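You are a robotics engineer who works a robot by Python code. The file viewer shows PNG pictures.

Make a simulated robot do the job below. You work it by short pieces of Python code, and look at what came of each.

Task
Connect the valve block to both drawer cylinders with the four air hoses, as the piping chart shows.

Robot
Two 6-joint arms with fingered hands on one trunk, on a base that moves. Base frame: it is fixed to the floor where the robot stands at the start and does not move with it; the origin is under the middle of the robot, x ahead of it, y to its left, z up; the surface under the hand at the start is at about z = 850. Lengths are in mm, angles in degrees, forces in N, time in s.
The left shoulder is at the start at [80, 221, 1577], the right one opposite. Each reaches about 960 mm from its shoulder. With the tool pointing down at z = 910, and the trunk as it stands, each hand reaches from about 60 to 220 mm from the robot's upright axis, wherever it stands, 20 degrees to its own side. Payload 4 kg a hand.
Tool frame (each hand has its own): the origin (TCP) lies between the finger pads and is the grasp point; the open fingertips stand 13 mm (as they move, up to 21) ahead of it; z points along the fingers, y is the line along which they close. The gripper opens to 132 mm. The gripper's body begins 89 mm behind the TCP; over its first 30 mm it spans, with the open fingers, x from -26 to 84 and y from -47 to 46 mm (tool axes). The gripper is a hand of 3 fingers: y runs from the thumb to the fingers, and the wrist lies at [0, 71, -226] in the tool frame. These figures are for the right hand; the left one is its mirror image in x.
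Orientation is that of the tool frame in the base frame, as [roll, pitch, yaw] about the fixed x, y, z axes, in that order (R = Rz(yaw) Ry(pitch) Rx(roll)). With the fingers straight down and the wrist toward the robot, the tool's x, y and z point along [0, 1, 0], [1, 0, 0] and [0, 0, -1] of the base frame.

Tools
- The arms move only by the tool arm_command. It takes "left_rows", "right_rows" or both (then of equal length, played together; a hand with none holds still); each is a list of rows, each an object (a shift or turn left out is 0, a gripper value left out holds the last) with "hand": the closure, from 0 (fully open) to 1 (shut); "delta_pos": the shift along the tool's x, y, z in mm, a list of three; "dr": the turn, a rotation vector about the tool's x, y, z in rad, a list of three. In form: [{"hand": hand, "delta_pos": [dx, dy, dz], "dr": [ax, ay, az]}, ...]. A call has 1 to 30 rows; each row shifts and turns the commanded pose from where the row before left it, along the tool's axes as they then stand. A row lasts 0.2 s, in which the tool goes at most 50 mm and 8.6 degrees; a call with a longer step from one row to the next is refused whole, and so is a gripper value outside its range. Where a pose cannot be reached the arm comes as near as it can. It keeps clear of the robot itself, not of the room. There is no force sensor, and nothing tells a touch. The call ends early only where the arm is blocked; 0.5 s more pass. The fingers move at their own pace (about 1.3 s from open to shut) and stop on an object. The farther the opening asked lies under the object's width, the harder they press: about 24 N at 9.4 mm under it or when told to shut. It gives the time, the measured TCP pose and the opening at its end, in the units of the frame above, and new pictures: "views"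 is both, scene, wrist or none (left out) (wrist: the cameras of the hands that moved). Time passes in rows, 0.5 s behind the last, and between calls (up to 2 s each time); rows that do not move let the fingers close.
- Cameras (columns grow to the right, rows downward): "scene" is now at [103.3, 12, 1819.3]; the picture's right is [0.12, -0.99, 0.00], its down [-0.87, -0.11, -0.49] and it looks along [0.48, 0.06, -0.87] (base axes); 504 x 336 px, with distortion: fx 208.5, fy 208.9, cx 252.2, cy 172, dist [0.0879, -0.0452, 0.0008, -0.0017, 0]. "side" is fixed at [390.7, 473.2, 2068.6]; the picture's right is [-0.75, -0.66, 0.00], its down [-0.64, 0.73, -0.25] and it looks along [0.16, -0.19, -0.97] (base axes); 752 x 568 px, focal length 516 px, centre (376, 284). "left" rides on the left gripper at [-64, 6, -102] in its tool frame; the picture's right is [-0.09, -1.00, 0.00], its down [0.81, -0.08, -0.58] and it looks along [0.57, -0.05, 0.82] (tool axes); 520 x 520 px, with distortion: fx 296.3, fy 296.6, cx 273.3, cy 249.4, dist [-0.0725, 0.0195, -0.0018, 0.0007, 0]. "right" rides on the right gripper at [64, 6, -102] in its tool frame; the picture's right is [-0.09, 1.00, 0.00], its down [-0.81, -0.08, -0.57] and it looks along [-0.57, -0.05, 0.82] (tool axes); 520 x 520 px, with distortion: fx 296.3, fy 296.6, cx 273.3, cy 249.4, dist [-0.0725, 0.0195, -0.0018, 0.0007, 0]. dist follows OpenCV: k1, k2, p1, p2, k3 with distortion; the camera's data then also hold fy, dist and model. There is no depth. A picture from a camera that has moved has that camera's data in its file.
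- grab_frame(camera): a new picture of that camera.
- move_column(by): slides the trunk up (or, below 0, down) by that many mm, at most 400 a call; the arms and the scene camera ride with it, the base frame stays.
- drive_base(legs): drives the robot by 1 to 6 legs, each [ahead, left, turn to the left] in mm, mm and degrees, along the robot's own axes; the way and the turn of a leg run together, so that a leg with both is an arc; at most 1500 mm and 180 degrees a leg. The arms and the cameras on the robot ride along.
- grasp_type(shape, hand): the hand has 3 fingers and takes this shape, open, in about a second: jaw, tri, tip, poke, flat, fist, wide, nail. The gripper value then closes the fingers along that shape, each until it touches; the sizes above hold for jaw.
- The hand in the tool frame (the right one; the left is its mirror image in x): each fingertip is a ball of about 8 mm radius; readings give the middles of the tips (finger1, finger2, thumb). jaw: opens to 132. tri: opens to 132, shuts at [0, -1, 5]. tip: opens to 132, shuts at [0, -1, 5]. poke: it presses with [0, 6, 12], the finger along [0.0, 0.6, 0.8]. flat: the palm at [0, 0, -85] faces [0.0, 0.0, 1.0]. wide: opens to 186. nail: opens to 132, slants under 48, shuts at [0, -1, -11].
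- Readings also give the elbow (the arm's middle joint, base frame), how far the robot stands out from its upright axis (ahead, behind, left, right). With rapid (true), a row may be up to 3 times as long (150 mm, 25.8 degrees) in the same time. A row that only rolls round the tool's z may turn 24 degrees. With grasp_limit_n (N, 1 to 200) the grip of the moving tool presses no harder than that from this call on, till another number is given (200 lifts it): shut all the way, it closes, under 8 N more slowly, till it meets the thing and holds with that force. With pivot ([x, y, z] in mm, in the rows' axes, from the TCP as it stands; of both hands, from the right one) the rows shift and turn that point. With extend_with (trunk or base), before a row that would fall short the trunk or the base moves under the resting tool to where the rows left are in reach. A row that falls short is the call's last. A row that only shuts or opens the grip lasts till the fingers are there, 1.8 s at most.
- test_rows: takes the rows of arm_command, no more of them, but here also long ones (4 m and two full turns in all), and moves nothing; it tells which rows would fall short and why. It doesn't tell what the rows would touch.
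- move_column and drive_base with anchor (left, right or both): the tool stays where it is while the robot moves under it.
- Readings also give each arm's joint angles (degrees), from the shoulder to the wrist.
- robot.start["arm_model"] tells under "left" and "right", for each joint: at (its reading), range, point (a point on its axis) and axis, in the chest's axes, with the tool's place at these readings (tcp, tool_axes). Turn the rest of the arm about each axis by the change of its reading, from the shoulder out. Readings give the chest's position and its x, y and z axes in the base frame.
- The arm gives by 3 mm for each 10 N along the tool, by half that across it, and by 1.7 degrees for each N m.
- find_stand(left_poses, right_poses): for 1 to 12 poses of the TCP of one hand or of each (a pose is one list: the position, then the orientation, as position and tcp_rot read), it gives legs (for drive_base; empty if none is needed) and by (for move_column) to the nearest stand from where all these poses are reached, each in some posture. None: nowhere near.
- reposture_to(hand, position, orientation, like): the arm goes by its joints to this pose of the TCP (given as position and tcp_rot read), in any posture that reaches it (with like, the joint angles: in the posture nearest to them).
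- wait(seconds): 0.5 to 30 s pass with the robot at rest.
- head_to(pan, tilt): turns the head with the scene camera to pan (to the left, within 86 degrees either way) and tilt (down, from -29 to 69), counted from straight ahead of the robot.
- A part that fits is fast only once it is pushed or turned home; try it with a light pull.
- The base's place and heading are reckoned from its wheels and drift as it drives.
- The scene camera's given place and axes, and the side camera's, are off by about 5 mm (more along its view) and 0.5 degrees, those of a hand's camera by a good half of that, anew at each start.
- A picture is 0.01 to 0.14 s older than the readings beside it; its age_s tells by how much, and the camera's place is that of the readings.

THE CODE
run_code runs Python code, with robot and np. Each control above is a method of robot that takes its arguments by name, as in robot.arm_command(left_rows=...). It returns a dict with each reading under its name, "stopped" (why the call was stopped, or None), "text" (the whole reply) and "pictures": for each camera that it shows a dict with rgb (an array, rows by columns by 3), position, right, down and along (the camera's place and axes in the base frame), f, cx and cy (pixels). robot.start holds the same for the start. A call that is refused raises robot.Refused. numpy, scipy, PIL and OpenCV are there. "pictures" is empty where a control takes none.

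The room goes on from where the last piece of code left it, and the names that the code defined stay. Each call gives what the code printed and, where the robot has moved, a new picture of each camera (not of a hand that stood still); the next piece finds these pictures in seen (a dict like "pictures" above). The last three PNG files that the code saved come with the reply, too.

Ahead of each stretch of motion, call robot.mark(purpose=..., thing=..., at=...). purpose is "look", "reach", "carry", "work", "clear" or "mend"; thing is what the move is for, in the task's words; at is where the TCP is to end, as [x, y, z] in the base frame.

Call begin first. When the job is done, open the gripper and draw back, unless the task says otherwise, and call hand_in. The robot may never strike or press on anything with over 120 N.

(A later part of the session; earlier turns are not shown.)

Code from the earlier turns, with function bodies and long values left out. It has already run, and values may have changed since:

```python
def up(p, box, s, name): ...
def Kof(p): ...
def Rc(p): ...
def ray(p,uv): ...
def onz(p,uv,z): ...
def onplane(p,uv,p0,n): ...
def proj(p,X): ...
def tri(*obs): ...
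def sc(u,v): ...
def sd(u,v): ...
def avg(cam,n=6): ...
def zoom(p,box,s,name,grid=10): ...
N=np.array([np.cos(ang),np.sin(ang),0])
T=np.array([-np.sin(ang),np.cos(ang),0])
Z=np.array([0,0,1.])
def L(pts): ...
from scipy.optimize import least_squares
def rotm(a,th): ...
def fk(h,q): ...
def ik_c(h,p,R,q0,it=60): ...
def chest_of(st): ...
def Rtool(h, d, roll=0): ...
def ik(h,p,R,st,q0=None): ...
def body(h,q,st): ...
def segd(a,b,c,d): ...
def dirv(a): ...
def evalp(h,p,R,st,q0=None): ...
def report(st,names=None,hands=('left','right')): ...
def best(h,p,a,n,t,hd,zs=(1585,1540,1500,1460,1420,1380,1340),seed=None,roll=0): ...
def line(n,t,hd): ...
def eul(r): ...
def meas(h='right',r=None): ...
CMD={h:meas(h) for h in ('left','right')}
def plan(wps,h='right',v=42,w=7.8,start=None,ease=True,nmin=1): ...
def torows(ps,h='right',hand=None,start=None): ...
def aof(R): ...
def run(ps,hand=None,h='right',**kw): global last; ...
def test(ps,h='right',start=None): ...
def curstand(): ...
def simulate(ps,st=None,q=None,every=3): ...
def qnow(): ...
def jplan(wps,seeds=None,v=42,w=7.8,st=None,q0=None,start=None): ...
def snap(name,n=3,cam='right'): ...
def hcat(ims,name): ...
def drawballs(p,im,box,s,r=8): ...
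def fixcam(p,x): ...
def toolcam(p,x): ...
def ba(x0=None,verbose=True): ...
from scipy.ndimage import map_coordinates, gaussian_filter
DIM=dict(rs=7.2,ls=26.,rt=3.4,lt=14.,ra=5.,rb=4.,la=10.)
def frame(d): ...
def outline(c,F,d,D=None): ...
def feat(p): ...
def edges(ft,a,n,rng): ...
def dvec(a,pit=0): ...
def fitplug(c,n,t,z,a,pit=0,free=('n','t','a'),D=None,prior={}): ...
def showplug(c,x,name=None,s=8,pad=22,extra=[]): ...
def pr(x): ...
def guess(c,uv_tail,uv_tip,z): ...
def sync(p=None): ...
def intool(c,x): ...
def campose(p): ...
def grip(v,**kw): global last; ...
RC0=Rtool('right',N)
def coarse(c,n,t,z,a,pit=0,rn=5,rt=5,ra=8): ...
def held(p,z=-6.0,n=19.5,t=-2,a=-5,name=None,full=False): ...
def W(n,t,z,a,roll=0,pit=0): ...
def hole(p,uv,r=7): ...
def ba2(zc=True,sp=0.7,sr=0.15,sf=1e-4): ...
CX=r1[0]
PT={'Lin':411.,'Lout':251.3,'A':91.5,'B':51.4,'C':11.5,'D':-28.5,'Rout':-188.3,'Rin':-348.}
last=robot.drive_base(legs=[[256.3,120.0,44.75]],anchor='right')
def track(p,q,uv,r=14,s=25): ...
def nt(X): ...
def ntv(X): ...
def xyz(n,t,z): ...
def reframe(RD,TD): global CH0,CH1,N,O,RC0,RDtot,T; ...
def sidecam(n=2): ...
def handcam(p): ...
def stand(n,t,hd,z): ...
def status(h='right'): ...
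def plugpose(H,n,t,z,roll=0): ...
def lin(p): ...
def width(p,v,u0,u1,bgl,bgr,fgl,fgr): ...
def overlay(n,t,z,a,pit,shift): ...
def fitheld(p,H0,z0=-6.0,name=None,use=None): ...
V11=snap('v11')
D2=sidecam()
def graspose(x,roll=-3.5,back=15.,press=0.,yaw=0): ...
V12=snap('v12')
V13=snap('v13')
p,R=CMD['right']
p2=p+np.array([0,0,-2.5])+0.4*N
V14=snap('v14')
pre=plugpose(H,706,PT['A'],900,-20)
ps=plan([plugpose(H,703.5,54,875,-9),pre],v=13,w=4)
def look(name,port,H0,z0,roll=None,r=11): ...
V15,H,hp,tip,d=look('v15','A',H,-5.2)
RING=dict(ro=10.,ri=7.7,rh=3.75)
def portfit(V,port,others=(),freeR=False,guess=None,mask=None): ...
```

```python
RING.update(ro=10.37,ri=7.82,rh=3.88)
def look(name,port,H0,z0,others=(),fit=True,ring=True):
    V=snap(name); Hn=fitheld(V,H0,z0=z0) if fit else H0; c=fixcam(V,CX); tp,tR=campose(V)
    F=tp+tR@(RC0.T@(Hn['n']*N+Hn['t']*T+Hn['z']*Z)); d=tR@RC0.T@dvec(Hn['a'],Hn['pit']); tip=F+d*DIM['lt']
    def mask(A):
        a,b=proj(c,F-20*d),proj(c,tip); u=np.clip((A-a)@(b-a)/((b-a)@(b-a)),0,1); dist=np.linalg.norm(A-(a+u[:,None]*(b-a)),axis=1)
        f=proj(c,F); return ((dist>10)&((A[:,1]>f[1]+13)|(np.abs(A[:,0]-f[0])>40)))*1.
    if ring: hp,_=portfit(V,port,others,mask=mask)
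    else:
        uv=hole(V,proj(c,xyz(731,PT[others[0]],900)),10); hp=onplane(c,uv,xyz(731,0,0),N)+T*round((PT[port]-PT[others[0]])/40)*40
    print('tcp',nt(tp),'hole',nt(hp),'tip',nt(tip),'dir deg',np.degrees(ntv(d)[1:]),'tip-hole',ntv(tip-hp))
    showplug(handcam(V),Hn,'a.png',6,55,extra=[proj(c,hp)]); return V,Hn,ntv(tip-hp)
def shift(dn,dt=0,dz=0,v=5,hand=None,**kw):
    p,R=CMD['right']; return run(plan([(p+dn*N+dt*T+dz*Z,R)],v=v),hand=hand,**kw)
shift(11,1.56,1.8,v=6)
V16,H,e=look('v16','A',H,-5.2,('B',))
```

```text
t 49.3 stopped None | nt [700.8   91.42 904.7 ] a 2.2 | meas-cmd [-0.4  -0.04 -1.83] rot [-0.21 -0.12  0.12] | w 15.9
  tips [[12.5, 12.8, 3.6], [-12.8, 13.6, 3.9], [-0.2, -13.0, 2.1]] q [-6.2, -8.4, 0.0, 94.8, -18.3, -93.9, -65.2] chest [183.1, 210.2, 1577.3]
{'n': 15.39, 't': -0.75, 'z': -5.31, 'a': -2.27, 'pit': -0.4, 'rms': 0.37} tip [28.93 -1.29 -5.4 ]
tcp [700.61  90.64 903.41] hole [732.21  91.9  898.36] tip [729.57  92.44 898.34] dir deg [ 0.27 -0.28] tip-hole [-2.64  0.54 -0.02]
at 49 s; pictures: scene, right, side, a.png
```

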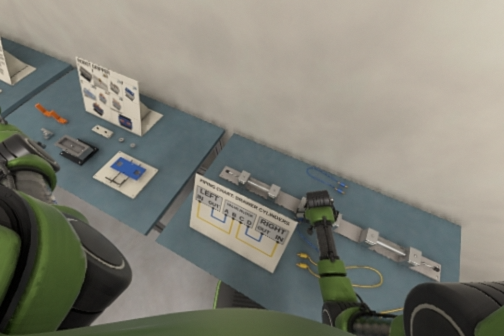

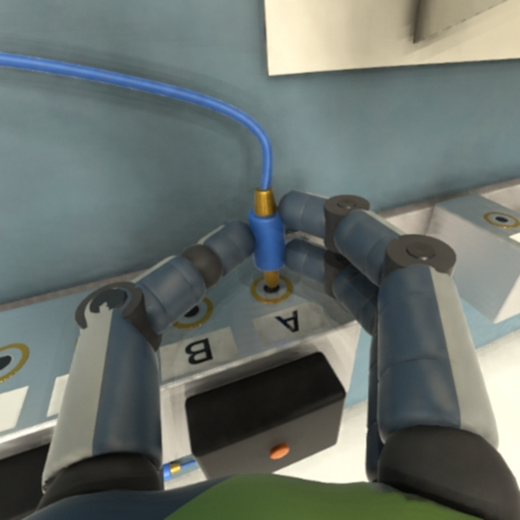

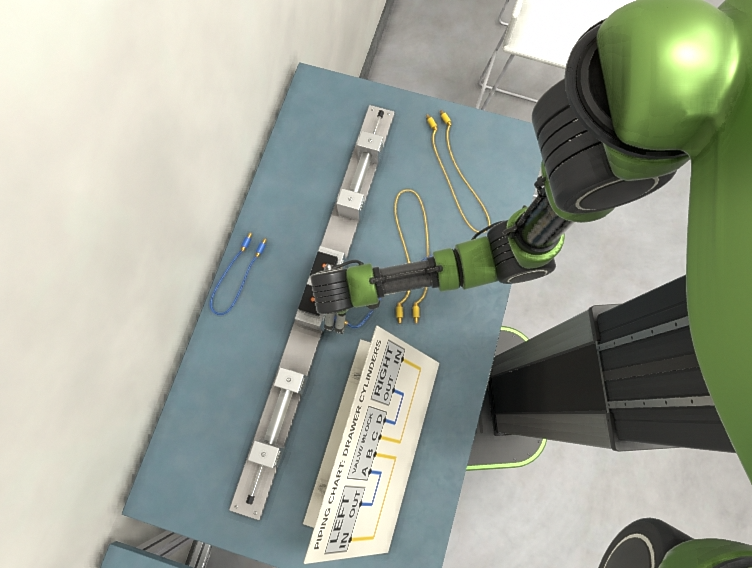

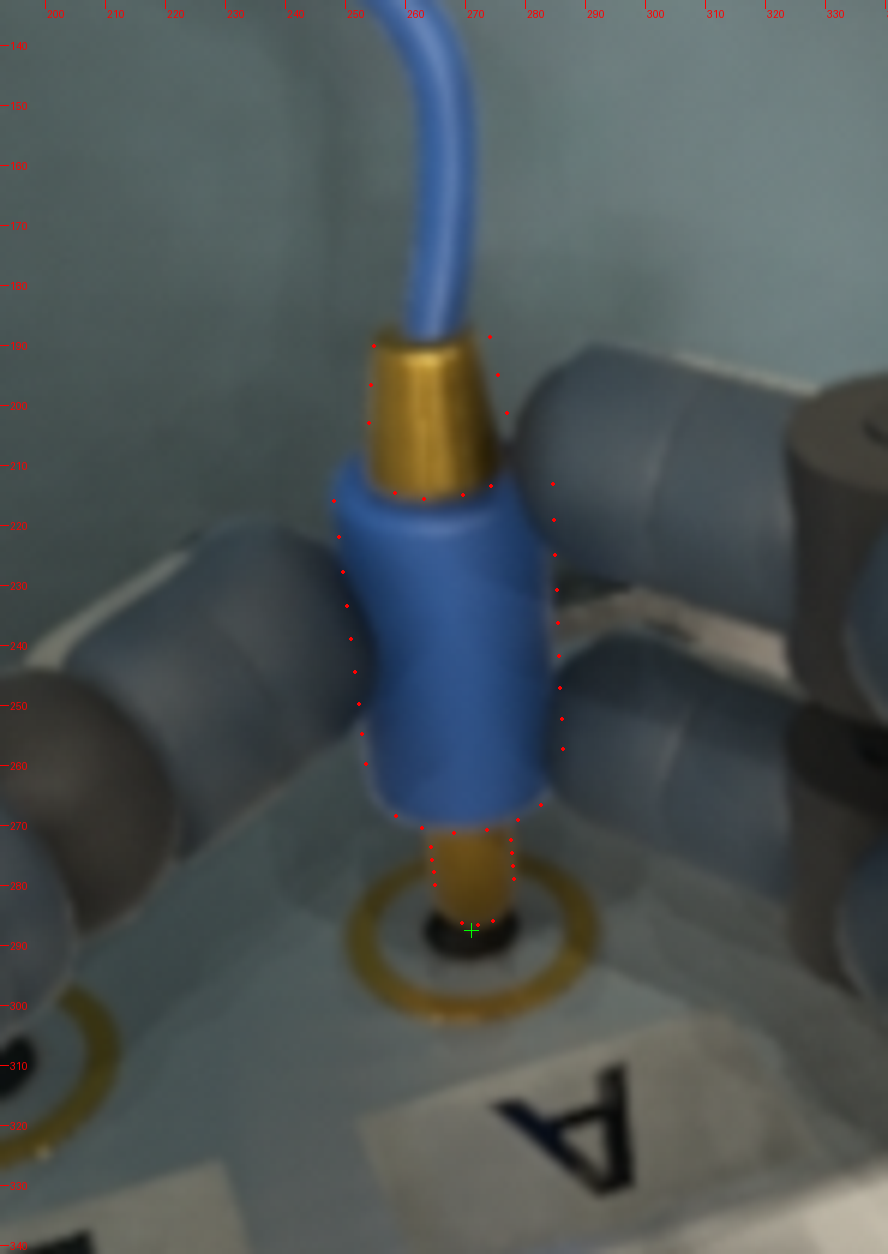

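```python
robot.mark(purpose='work',thing='push the blue hose plug into valve port A',at=[float(v) for v in CMD['right'][0]+12*N])
shift(11.5,-0.4,0.2,v=3.5)
V17=snap('v17'); c=fixcam(V17,CX); print(nt(campose(V17)[0]))
def labelmove(Va,Vb,uv,r=12):
    """hand's advance along N between two pictures, from a tracked mark on the port face"""
    uv2,m=track(Va,Vb,uv,r=r,s=35); return np.round(uv2,1),round(m,2)
print(labelmove(V16,V17,(288,320)))
hcat([zoom(V16,(225,175,325,345),6,None),zoom(V17,(225,175,325,345),6,None)],'a.png')
```

```text
t 50.5 stopped None | nt [711.41  90.67 903.9 ] a 2.2 | meas-cmd [-1.28 -0.39 -2.83] rot [-0.21 -0.03  0.15] | w 15.9
  tips [[12.5, 12.8, 3.6], [-12.8, 13.6, 3.9], [-0.2, -13.0, 2.1]] q [-5.2, -6.8, 0.0, 93.1, -18.3, -93.6, -66.2] chest [181.2, 209.0, 1576.0]
[710.97  89.61 903.14]
(array([289.8, 303.5], dtype=float32), 0.93)
at 51 s; pictures: scene, right, side, a.png
```

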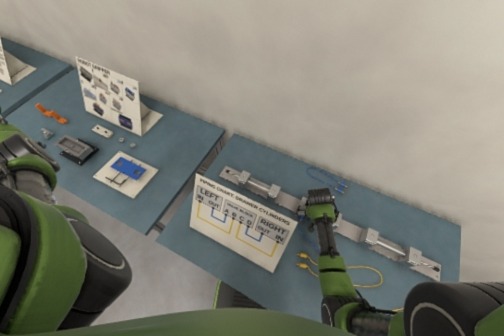

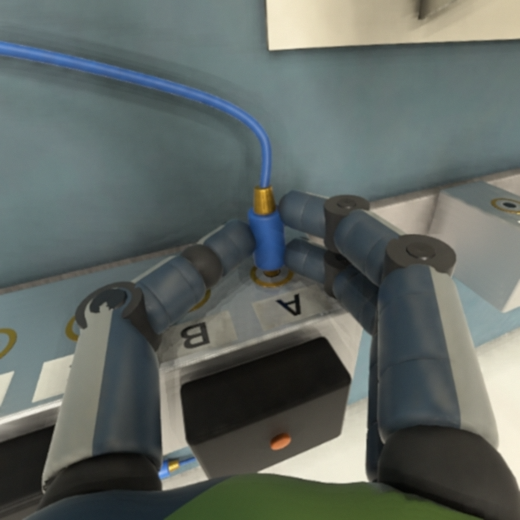

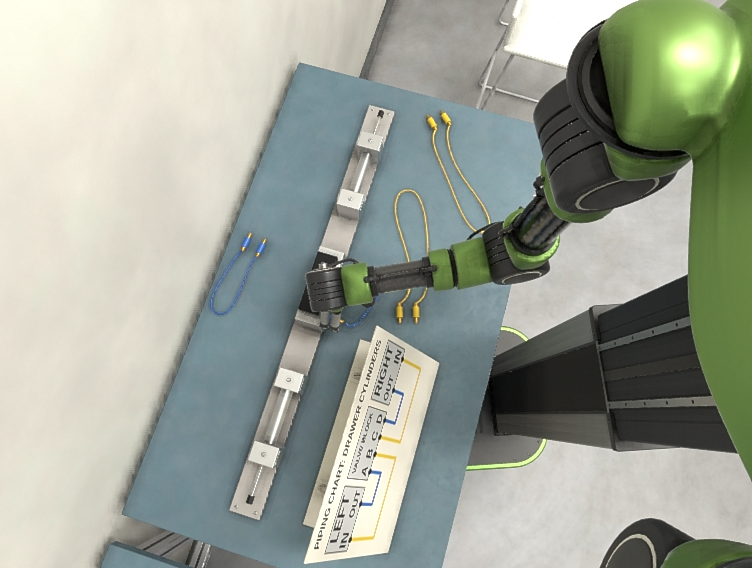

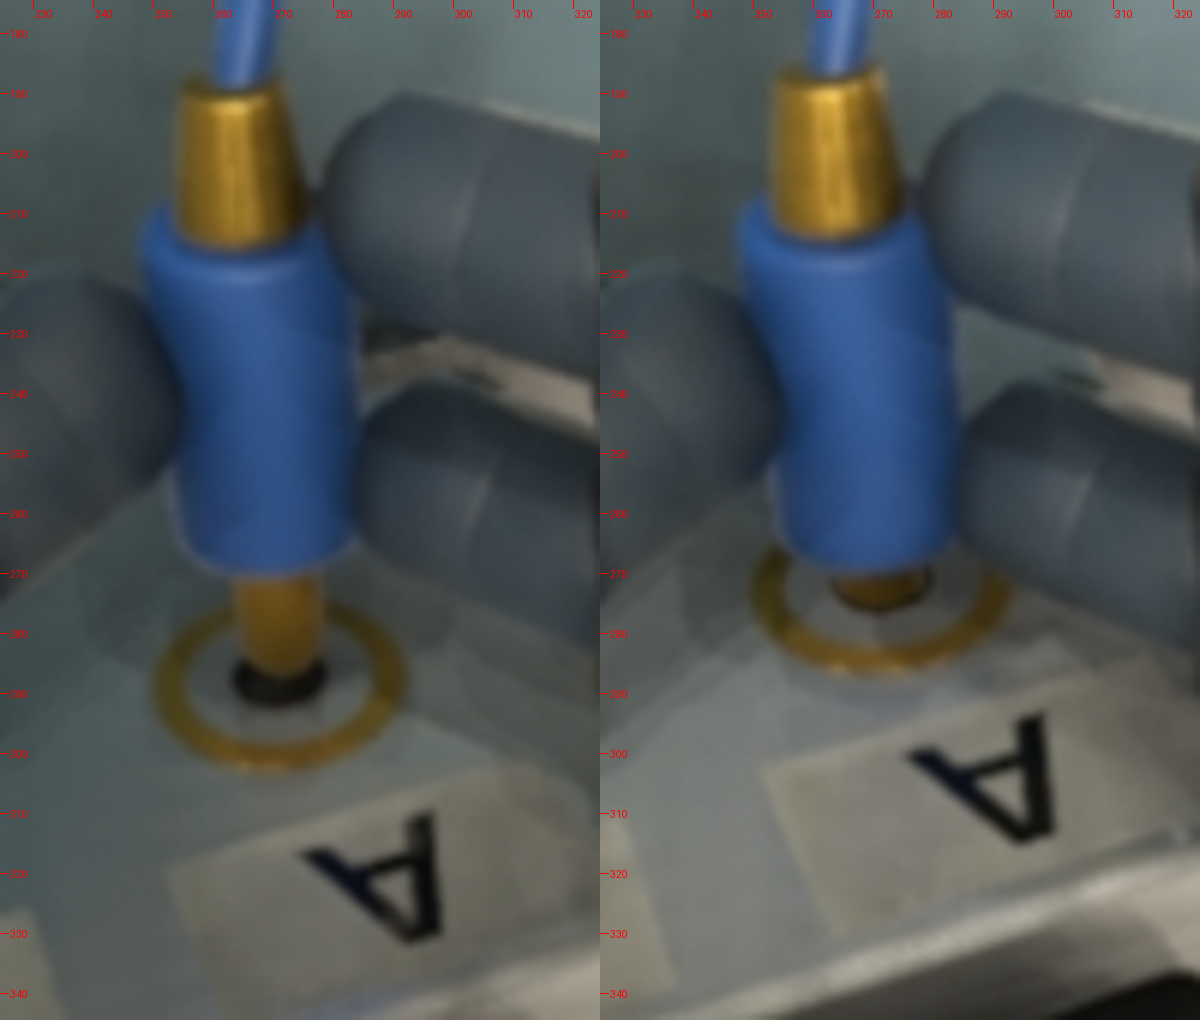

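```python
def ringfit(V,port,vis=0.0,guess=None):
    """port centre from the visible (upper) part of the brass ring; depth along N held near the known face"""
    c=fixcam(V,CX); rgb=V['rgb'].astype(float); yb=gaussian_filter((rgb[...,0]+rgb[...,1])/2-rgb[...,2],0.6)
    P=xyz(731.5,PT[port],899.2) if guess is None else guess; tR=campose(V)[1]; up=-tR[:,2]; up=up-N*(up@N); up/=np.linalg.norm(up); lf=np.cross(up,N)
    th=np.radians(np.linspace(-85,85,35))[:,None]; U=np.cos(th)*up+np.sin(th)*lf
    def val(P,r): uv=proj(c,P+r*U); return map_coordinates(yb,[uv[:,1],uv[:,0]],order=1)
    def sc_(P): return (val(P,9.1)-.5*val(P,11.4)-.5*val(P,6.8)).mean()
    b=max(((sc_(P+a*T+z*Z),a,z) for a in np.arange(-5,5.1,.5) for z in np.arange(-5,5.1,.5))); P=P+b[1]*T+b[2]*Z
    b=max(((sc_(P+a*T+z*Z),a,z) for a in np.arange(-.5,.51,.1) for z in np.arange(-.5,.51,.1))); return P+b[1]*T+b[2]*Z
def gapfit(V,port,g0,name='a.png',a0=0,pit0=0,guess=None):
    c=fixcam(V,CX); P=ringfit(V,port,guess=guess); ft=feat(V); x=np.array([g0,a0,pit0],float)
    def ol(x): d=dvec(x[1],x[2]); return outline(c,P-x[0]*d,d)
    A,Nn=ol(x); m=np.zeros(len(A)); m[26:32]=.5; m[32:38]=1; m[41:45]=1; m[0:2]=.3
    for rng in (5,3,2,1.5):
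        A,Nn=ol(x); E,g=edges(ft,A,Nn,rng); w=np.clip(g/12,0,1)*m
        x=least_squares(lambda v:np.r_[((ol(v)[0]-E)*Nn).sum(1)*w,v[2]/8],x,loss='soft_l1',f_scale=.4).x
    d=dvec(x[1],x[2]); F=P-x[0]*d; tp,tR=campose(V); q=nt(F); X=dict(DIM,n=q[0],t=q[1],z=q[2],a=x[1],pit=x[2])
    print('gap %.2f yaw %.1f pitch %.1f'%tuple(x),'port',nt(P),'| port in tool',tR.T@(P-tp),'F in tool',tR.T@(F-tp))
    th=np.linspace(0,2*np.pi,13)[:-1,None]
    if name: showplug(c,X,name,6,40,extra=list(proj(c,P+9.1*(np.cos(th)*T+np.sin(th)*Z))))
    return x,P
gx,P=gapfit(V17,'A',6.5)
```

```text
gap 6.82 yaw 1.6 pitch -0.5 port [731.5  91.3 899.4] | port in tool [-20.52  -0.54   4.1 ] F in tool [-13.7   -0.43   3.98]
at 51 s; pictures: a.png
```

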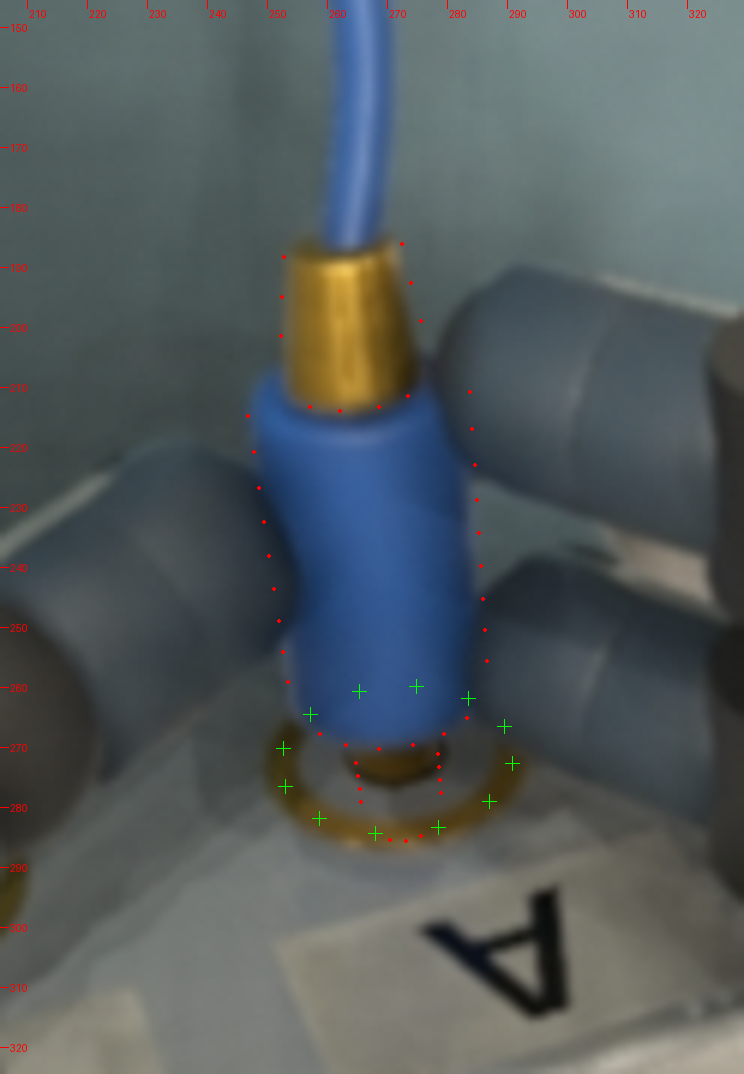

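```python
p,R=CMD['right']; Ry=lambda a:R@rotm([0,0,1],-np.radians(a))
run([(p-0.8*N,R),(p-1.2*N,R),(p-4.5*N,Ry(1.5)),(p-7.5*N,Ry(3))],hand=0.845)
V18=snap('v18'); gx,P=gapfit(V18,'A',6.8)
```

```text
t 52.3 stopped None | nt [703.5   90.35 905.4 ] a 4.9 | meas-cmd [-1.69 -0.71 -1.33] rot [ 0.23 -0.23  0.21] | w 20.6
  tips [[12.1, 16.6, 4.4], [-12.5, 16.6, 5.1], [-0.6, -17.0, 3.0]] q [-6.2, -8.3, 0.0, 94.7, -19.3, -92.3, -67.5] chest [183.3, 209.1, 1578.4]
gap 7.04 yaw 1.2 pitch -1.7 port [731.5  92.6 900. ] | port in tool [-25.97  -2.39   3.92] F in tool [-18.96  -1.8    3.68]
at 52 s; pictures: scene, right, side, a.png
```

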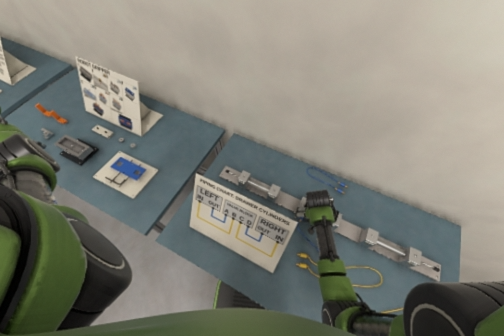

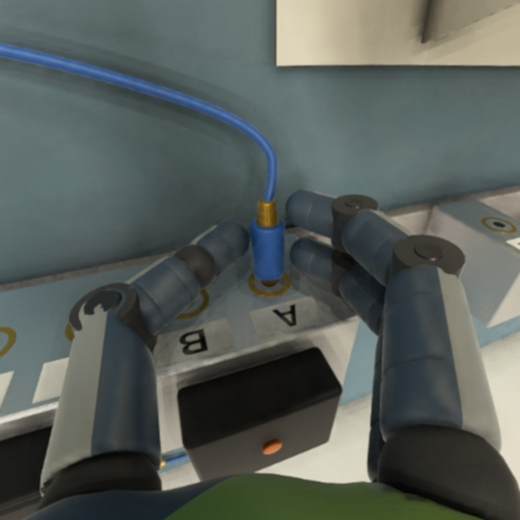

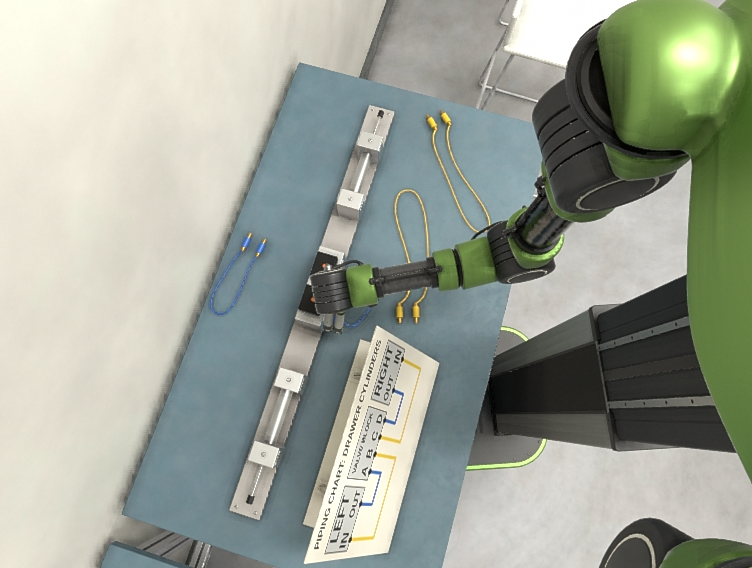

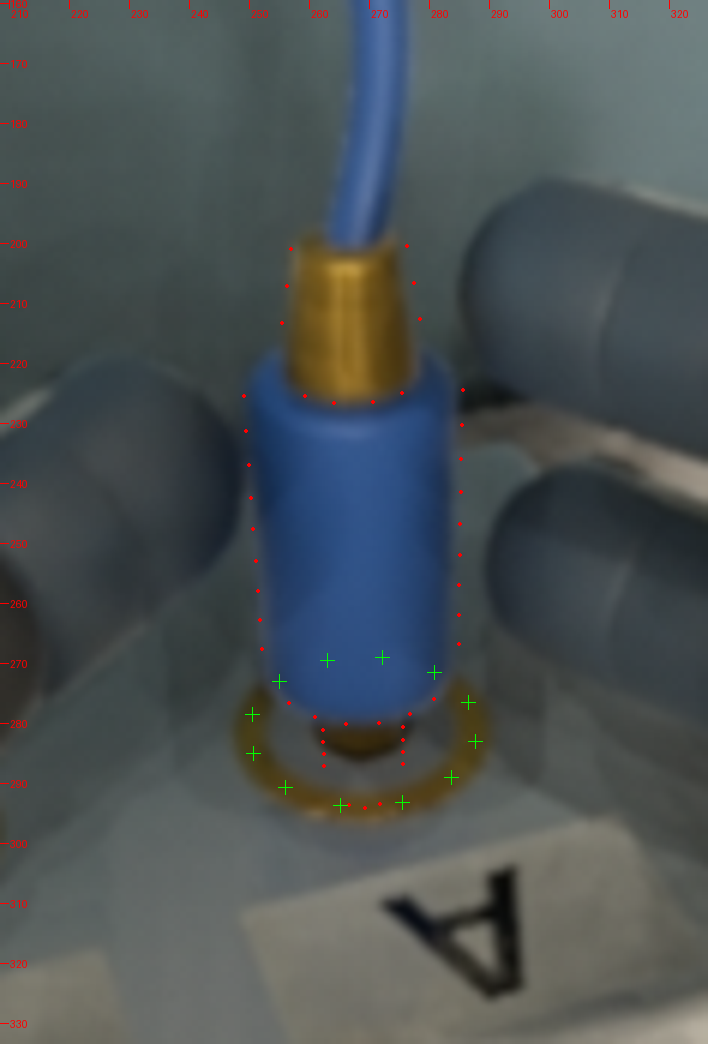

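```python
p,R=CMD['right']
run([(p,R),(p,R),(p+3*N,R),(p+6*N,R),(p+8.5*N,R),(p+10*N,R)],hand=1.0,grasp_limit_n=15)
V19=snap('v19'); gx,P=gapfit(V19,'A',1.5)
```

```text
t 54.4 stopped None | nt [707.75  90.2  903.7 ] a 5.2 | meas-cmd [-7.44 -0.85 -3.03] rot [0.02 0.53 0.16] | w 9.6
  tips [[12.2, 11.2, 5.0], [-11.4, 13.2, 6.4], [0.6, -11.9, 3.0]] q [-5.5, -7.1, 0.0, 93.3, -19.1, -92.3, -68.6] chest [178.4, 207.3, 1578.9]
gap -2.40 yaw -5.8 pitch 25.2 port [731.5  92.3 900.1] | port in tool [-23.07  -0.92   3.13] F in tool [-25.22  -0.99   2.07]
at 54 s; pictures: scene, right, side, a.png
```

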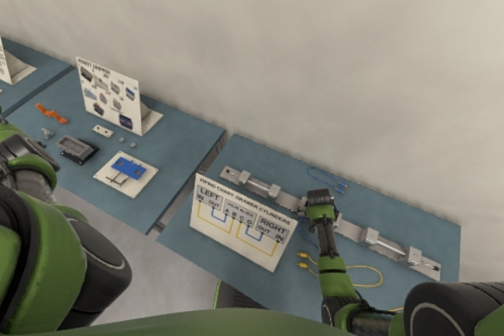

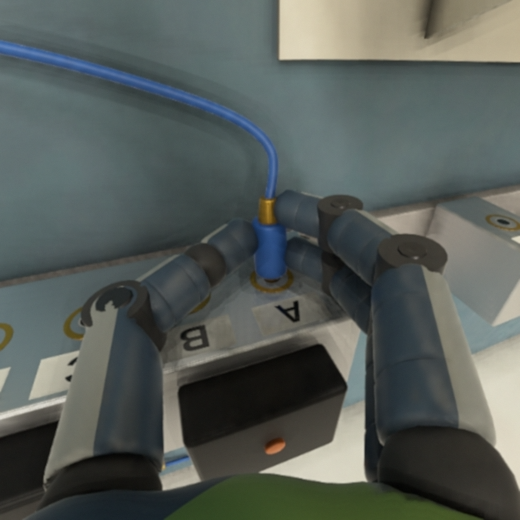

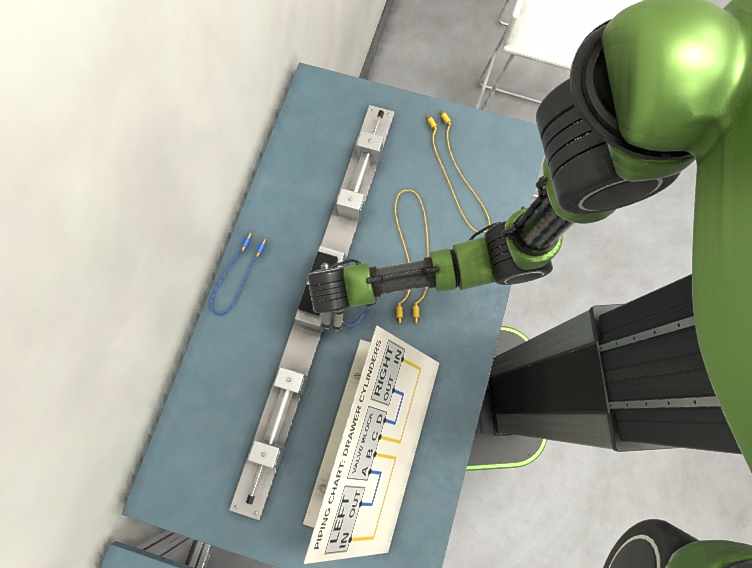

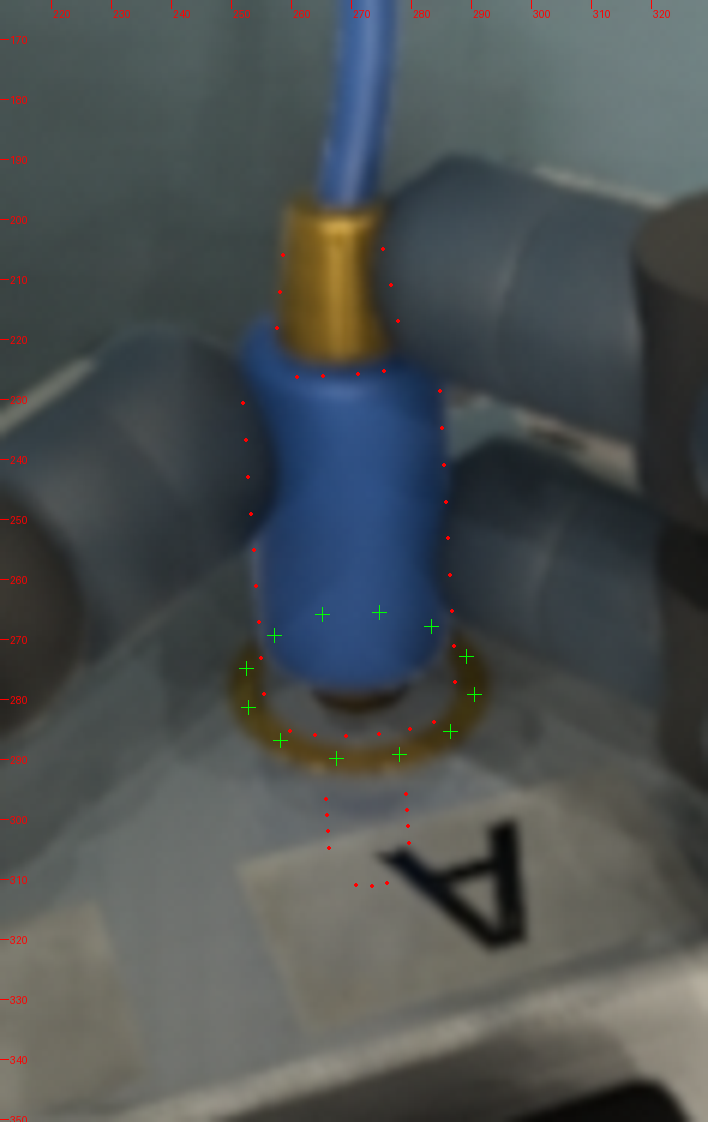

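```python
print(last['text'])
def gapfit(V,port,g0,name='a.png',a0=0,pit0=0,guess=None):
    c=fixcam(V,CX); P=ringfit(V,port,guess=guess); ft=feat(V)
    def ol(x): d=dvec(x[1],x[2]); return outline(c,P-x[0]*d,d)
    m=np.zeros(45); m[26:32]=.3; m[32:38]=1; m[41:45]=1
    def score(x):
        A,Nn=ol(x); rgb=V['rgb'].astype(float); f=lambda Q:np.stack([map_coordinates(rgb[...,k],[Q[:,1],Q[:,0]],order=1) for k in range(3)],-1)
        a,b=f(A-1.5*Nn),f(A+1.5*Nn); ref=f(np.atleast_2d(proj(c,P-(x[0]+13)*N+7*Z)))[0]; nrm=lambda u:u/np.linalg.norm(u,axis=-1,keepdims=True)
        sg=np.ones(45); return ((np.linalg.norm(nrm(b)-nrm(ref),axis=1)-np.linalg.norm(nrm(a)-nrm(ref),axis=1)+np.abs(a-b).sum(1)/400)*m)[32:].sum()
    x=np.array(max(([g,a0,pit0] for g in np.arange(-1,11,.5)),key=score),float)
    for rng in (2.5,2,1.5):
        A,Nn=ol(x); E,g=edges(ft,A,Nn,rng); w=np.clip(g/12,0,1)*m
        x=least_squares(lambda v:np.r_[((ol(v)[0]-E)*Nn).sum(1)*w,v[2]/3],x,loss='soft_l1',f_scale=.4).x
    d=dvec(x[1],x[2]); F=P-x[0]*d; tp,tR=campose(V); q=nt(F); X=dict(DIM,n=q[0],t=q[1],z=q[2],a=x[1],pit=x[2])
    print('gap %.2f yaw %.1f pitch %.1f'%tuple(x),'port',nt(P),'| port in tool',tR.T@(P-tp),'F in tool',tR.T@(F-tp))
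    th=np.linspace(0,2*np.pi,13)[:-1,None]
    if name: showplug(c,X,name,6,40,extra=list(proj(c,P+9.1*(np.cos(th)*T+np.sin(th)*Z))))
    return x,P
for V in (V17,V18,V19): gapfit(V,'A',0)
```

```text
time_s: 54.4
left_position: [-126.9, 1044.2, 1206.3]
left_tcp_rot: [-179.9, 0.1, 136.2]
left_gripper_width: 131.7
left_shape: jaw
left_fingertips: [[-11.6, 73.1, 4.8], [11.7, 74.1, 4.6], [0.1, -75.6, 4.3]]
left_joint angles: [56.6, 63.3, 0.0, 31.5, -36.3, -114.7, -66.3]
left_elbow: [0.1, 756.2, 1445.1]
right_position: [598.3, 382.1, 903.7]
right_tcp_rot: [160.1, 1.2, -149.3]
right_gripper_width: 9.6
right_shape: jaw
right_fingertips: [[12.2, 11.2, 5.0], [-11.4, 13.2, 6.4], [0.6, -11.9, 3.0]]
right_joint angles: [-5.5, -7.1, 0.0, 93.3, -19.1, -92.3, -68.6]
right_elbow: [392.3, 101.7, 1199.7]
right joints allow a turn about the tool's z of: [50.0, -90.0]
trunk travel left (down, up): [-830.0, 10.0]
robot x, y, heading: [183.5, 205.9, 46.4]
stands out: [527.0, 290.0, 859.0, 295.0]
chest position: [178.4, 207.3, 1578.9]
chest axes: [[0.6923, 0.7217, 0.0002], [-0.7216, 0.6923, -0.0025], [-0.002, 0.0016, 1.0]]
head pan, tilt: [6.9, 60.7]
gap 6.81 yaw 1.7 pitch -0.5 port [731.5  91.3 899.4] | port in tool [-20.52  -0.54   4.1 ] F in tool [-13.71  -0.44   3.98]
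gap 7.00 yaw 1.3 pitch -1.5 port [731.5  92.6 900. ] | port in tool [-25.97  -2.39   3.92] F in tool [-18.99  -1.81   3.7 ]
gap 5.44 yaw 1.5 pitch -1.9 port [731.5  92.3 900.1] | port in tool [-23.07  -0.92   3.13] F in tool [-17.64  -0.48   2.97]
at 54 s; pictures: a.png
```

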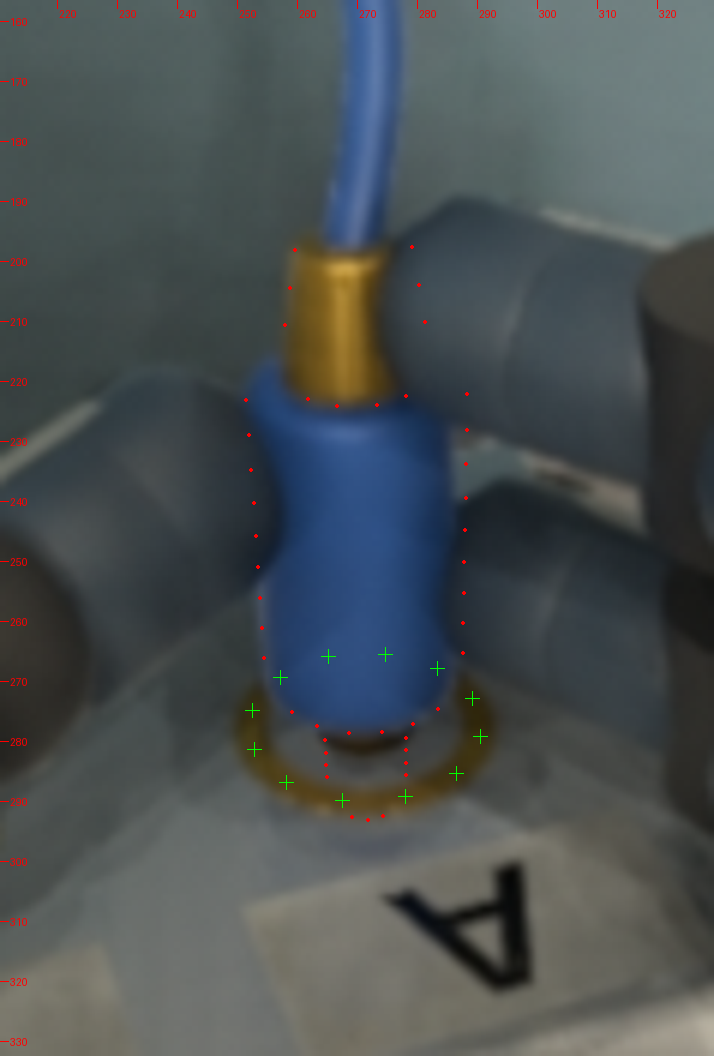

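```python
p,R=CMD['right']
run([(p+1.5*N,R),(p+3*N,R),(p+4*N,R),(p+4*N,R)],hand=1.0,grasp_limit_n=22)
V20=snap('v20'); gx,P=gapfit(V20,'A',1.5); print(last['chest axes'])
```

```text
t 55.4 stopped None | nt [712.82  89.22 904.  ] a 5.3 | meas-cmd [-6.37 -1.84 -2.73] rot [0.02 0.56 0.07] | w 10.1
  tips [[11.2, 11.9, 4.8], [-11.4, 13.2, 6.4], [0.1, -11.1, 3.4]] q [-5.1, -6.6, 0.0, 92.8, -19.1, -92.3, -69.0] chest [179.8, 208.8, 1576.9]
gap -0.24 yaw 0.3 pitch 1.5 port [731.5  92.6 899.2] | port in tool [-19.6   -0.31   4.48] F in tool [-19.84  -0.33   4.47]
[[0.6922, 0.7217, -0.0003], [-0.7217, 0.6922, -0.0025], [-0.0016, 0.002, 1.0]]
at 55 s; pictures: scene, right, side, a.png
```

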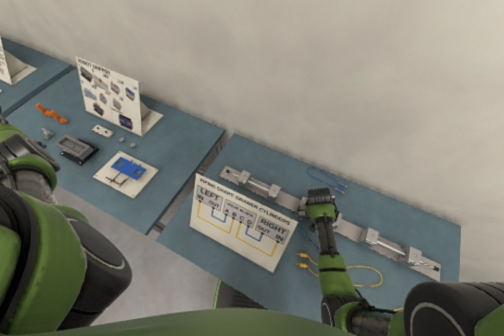

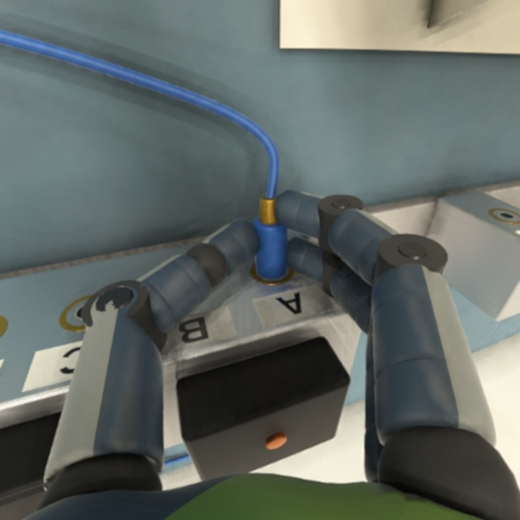

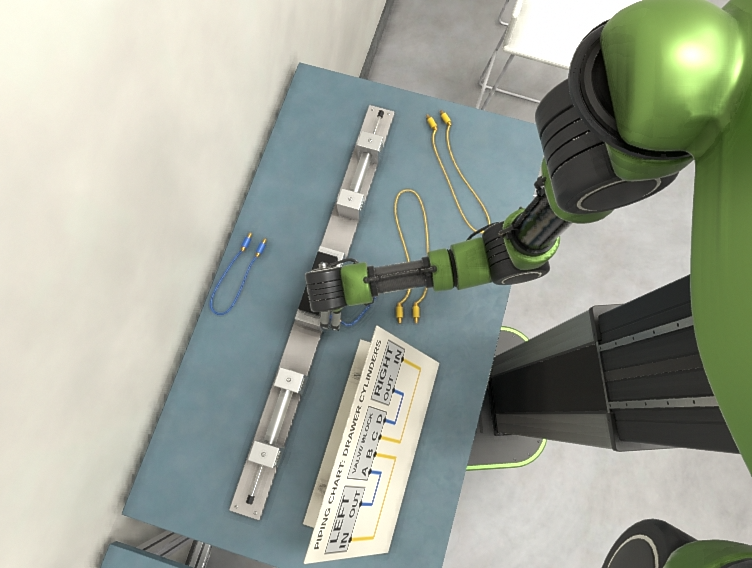

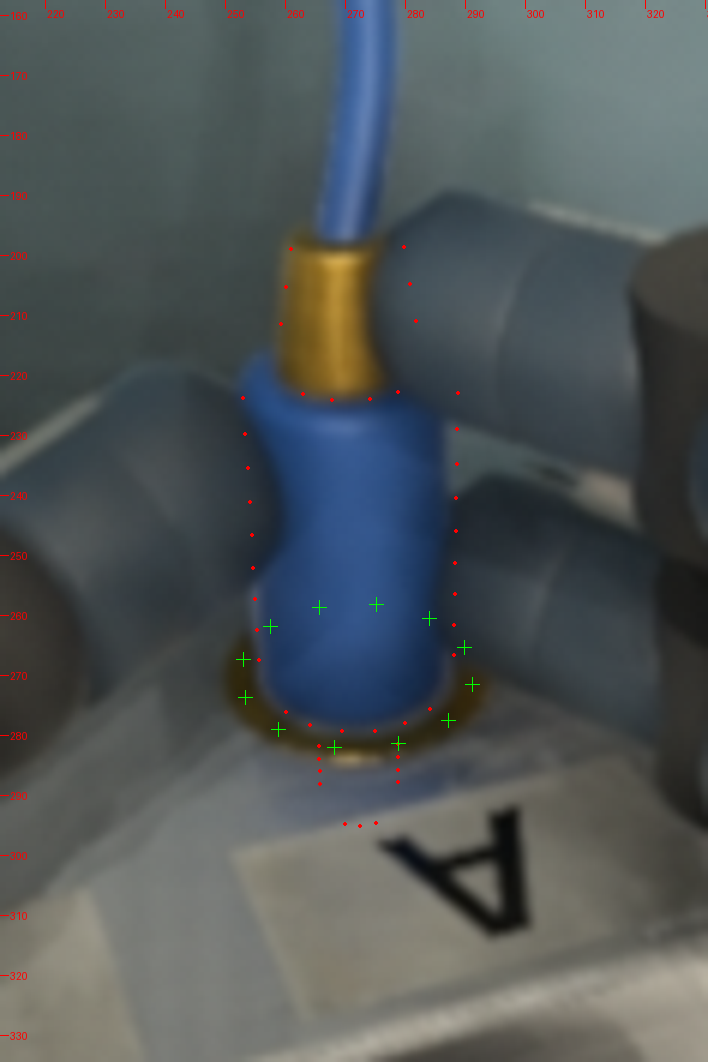

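```python
p,R=CMD['right']
robot.mark(purpose='work',thing='light pull on the blue hose plug in port A',at=[float(v) for v in p-7.5*N])
run([(p-3*N,R),(p-6*N,R),(p-7.5*N,R)],grasp_limit_n=10)
V21=snap('v21'); gx,P=gapfit(V21,'A',0)
D3=sidecam(); zoom(D3,(360,170,540,340),6,'b.png',20)
S3=avg('scene',3); zoom(S3,(270,190,420,336),7,'c.png',20)
```

```text
t 56.5 stopped None | nt [711.56  90.05 904.4 ] a 5.1 | meas-cmd [-0.14 -1.01 -2.33] rot [ 0.03 -0.07  0.05] | w 9.3
  tips [[11.2, 11.9, 4.8], [-11.4, 13.2, 6.4], [0.0, -11.9, 3.0]] q [-5.6, -7.3, 0.0, 93.7, -19.3, -92.1, -68.1] chest [182.2, 208.7, 1577.0]
gap -0.64 yaw -0.5 pitch 3.1 port [731.5  93.6 898.1] | port in tool [-20.66  -1.09   5.64] F in tool [-21.29  -1.15   5.61]
at 56 s; pictures: scene, side, a.png, b.png, c.png
```

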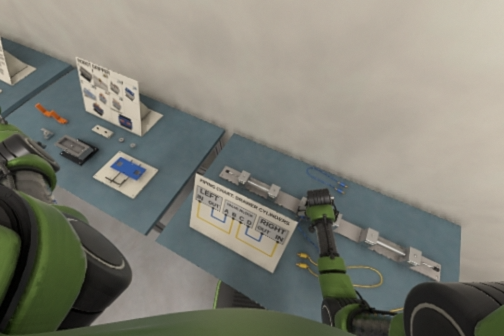

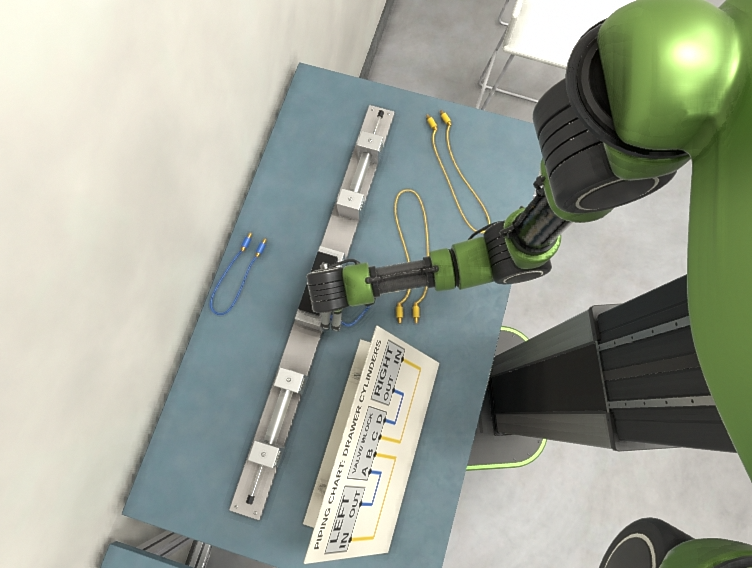

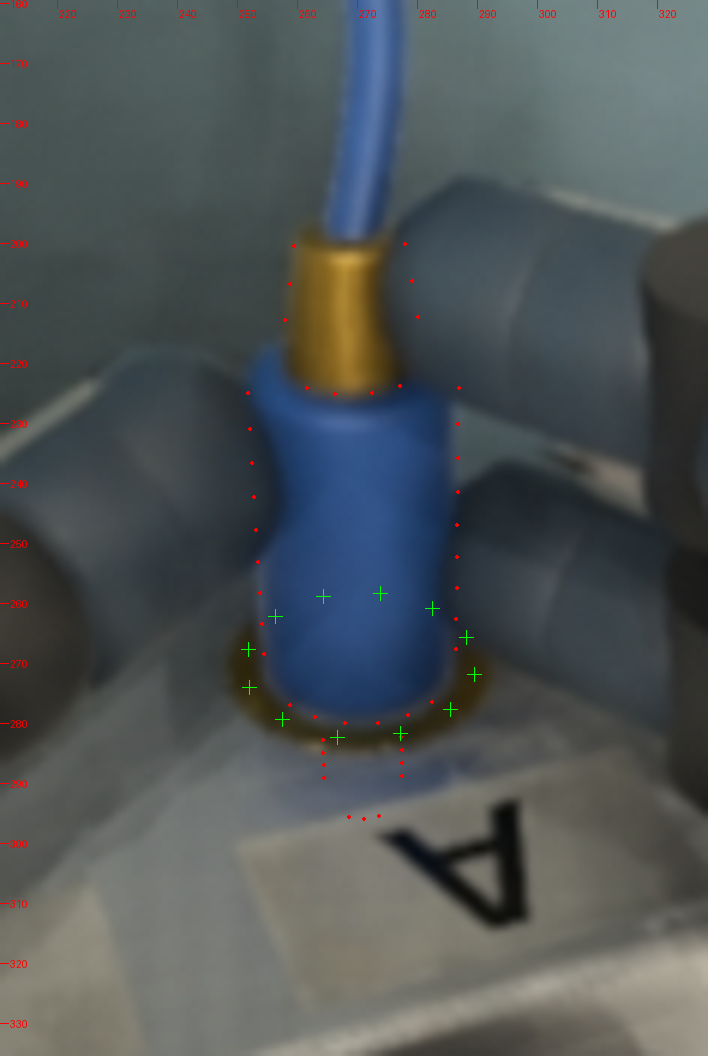

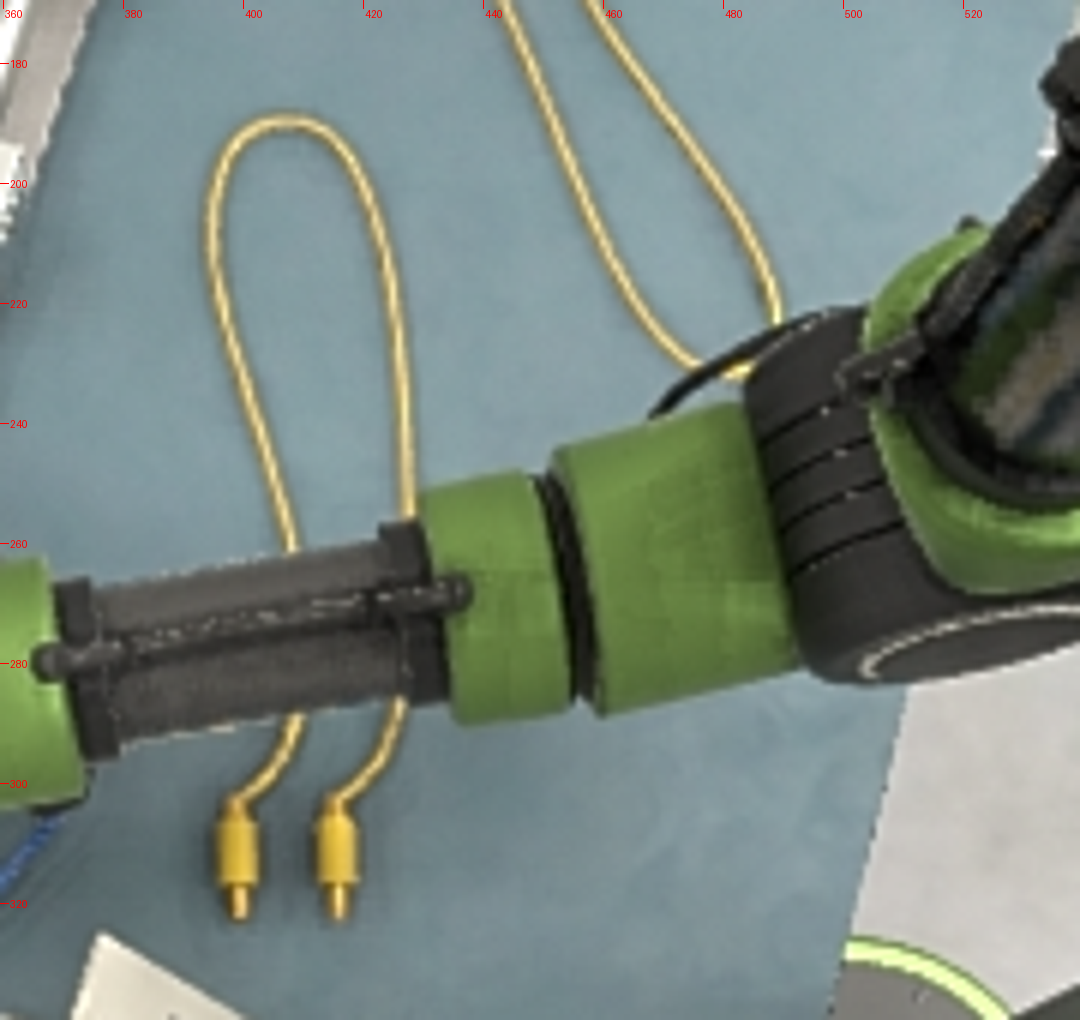

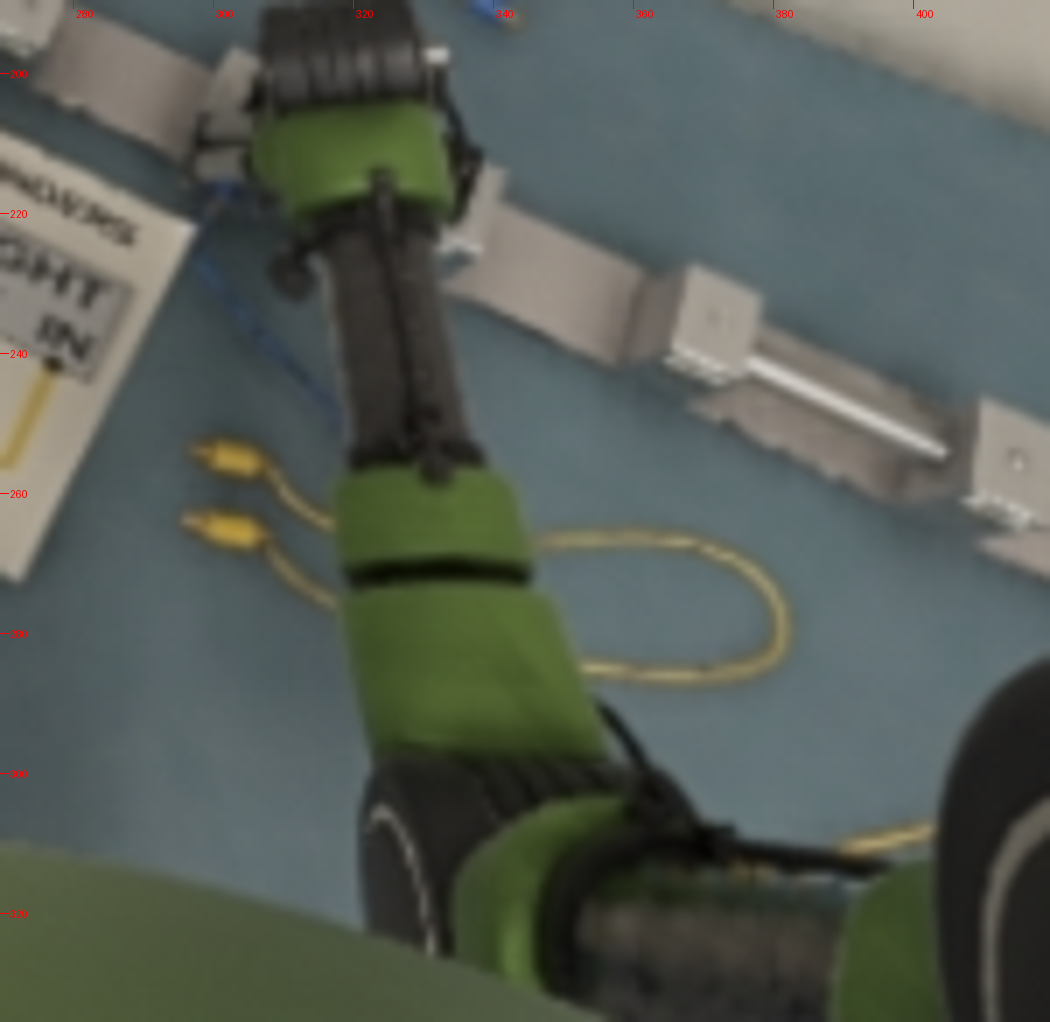

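```python
pts=[(354,324),(363,327),(372,317),(376,305),(385,283),(394,266),(408,259.5),(427,251.5),(443,247),(452,246.5)]
X=nt(np.array([onz(D2,p,852) for p in pts])); print(X[:,:2].round(),np.linalg.norm(np.diff(X,axis=0),axis=1).sum())
for a in (-120,-150,-175,170):
    for roll in (0,-3.5):
        print(a,roll,[(q.astype(int).tolist(),cl) for q,cl in evalp('right',*W(465,-150,863,a,roll),curstand())])
```

```text
[[ 664.   80.]
 [ 641.   81.]
 [ 628.   51.]
 [ 627.   20.]
 [ 622.  -38.]
 [ 613.  -86.]
 [ 585. -112.]
 [ 545. -146.]
 [ 510. -168.]
 [ 489. -176.]] 347.54913666413154
-120 0 [([66, -29, 102, -11, -112, -15], 264)]
-120 -3.5 [([67, -31, 104, -10, -108, -16], 265)]
-150 0 [([78, -29, 102, 2, -113, 3], 265)]
-150 -3.5 [([78, -31, 104, 2, -109, 3], 265)]
-175 0 [([89, -29, 102, 12, -111, 18], 258)]
-175 -3.5 [([87, -31, 104, 11, -107, 19], 259)]
170 0 [([95, -30, 103, 17, -108, 26], 251)]
170 -3.5 [([92, -32, 104, 17, -104, 28], 254)]
at 56 s; pictures: none, as the robot has not moved
```

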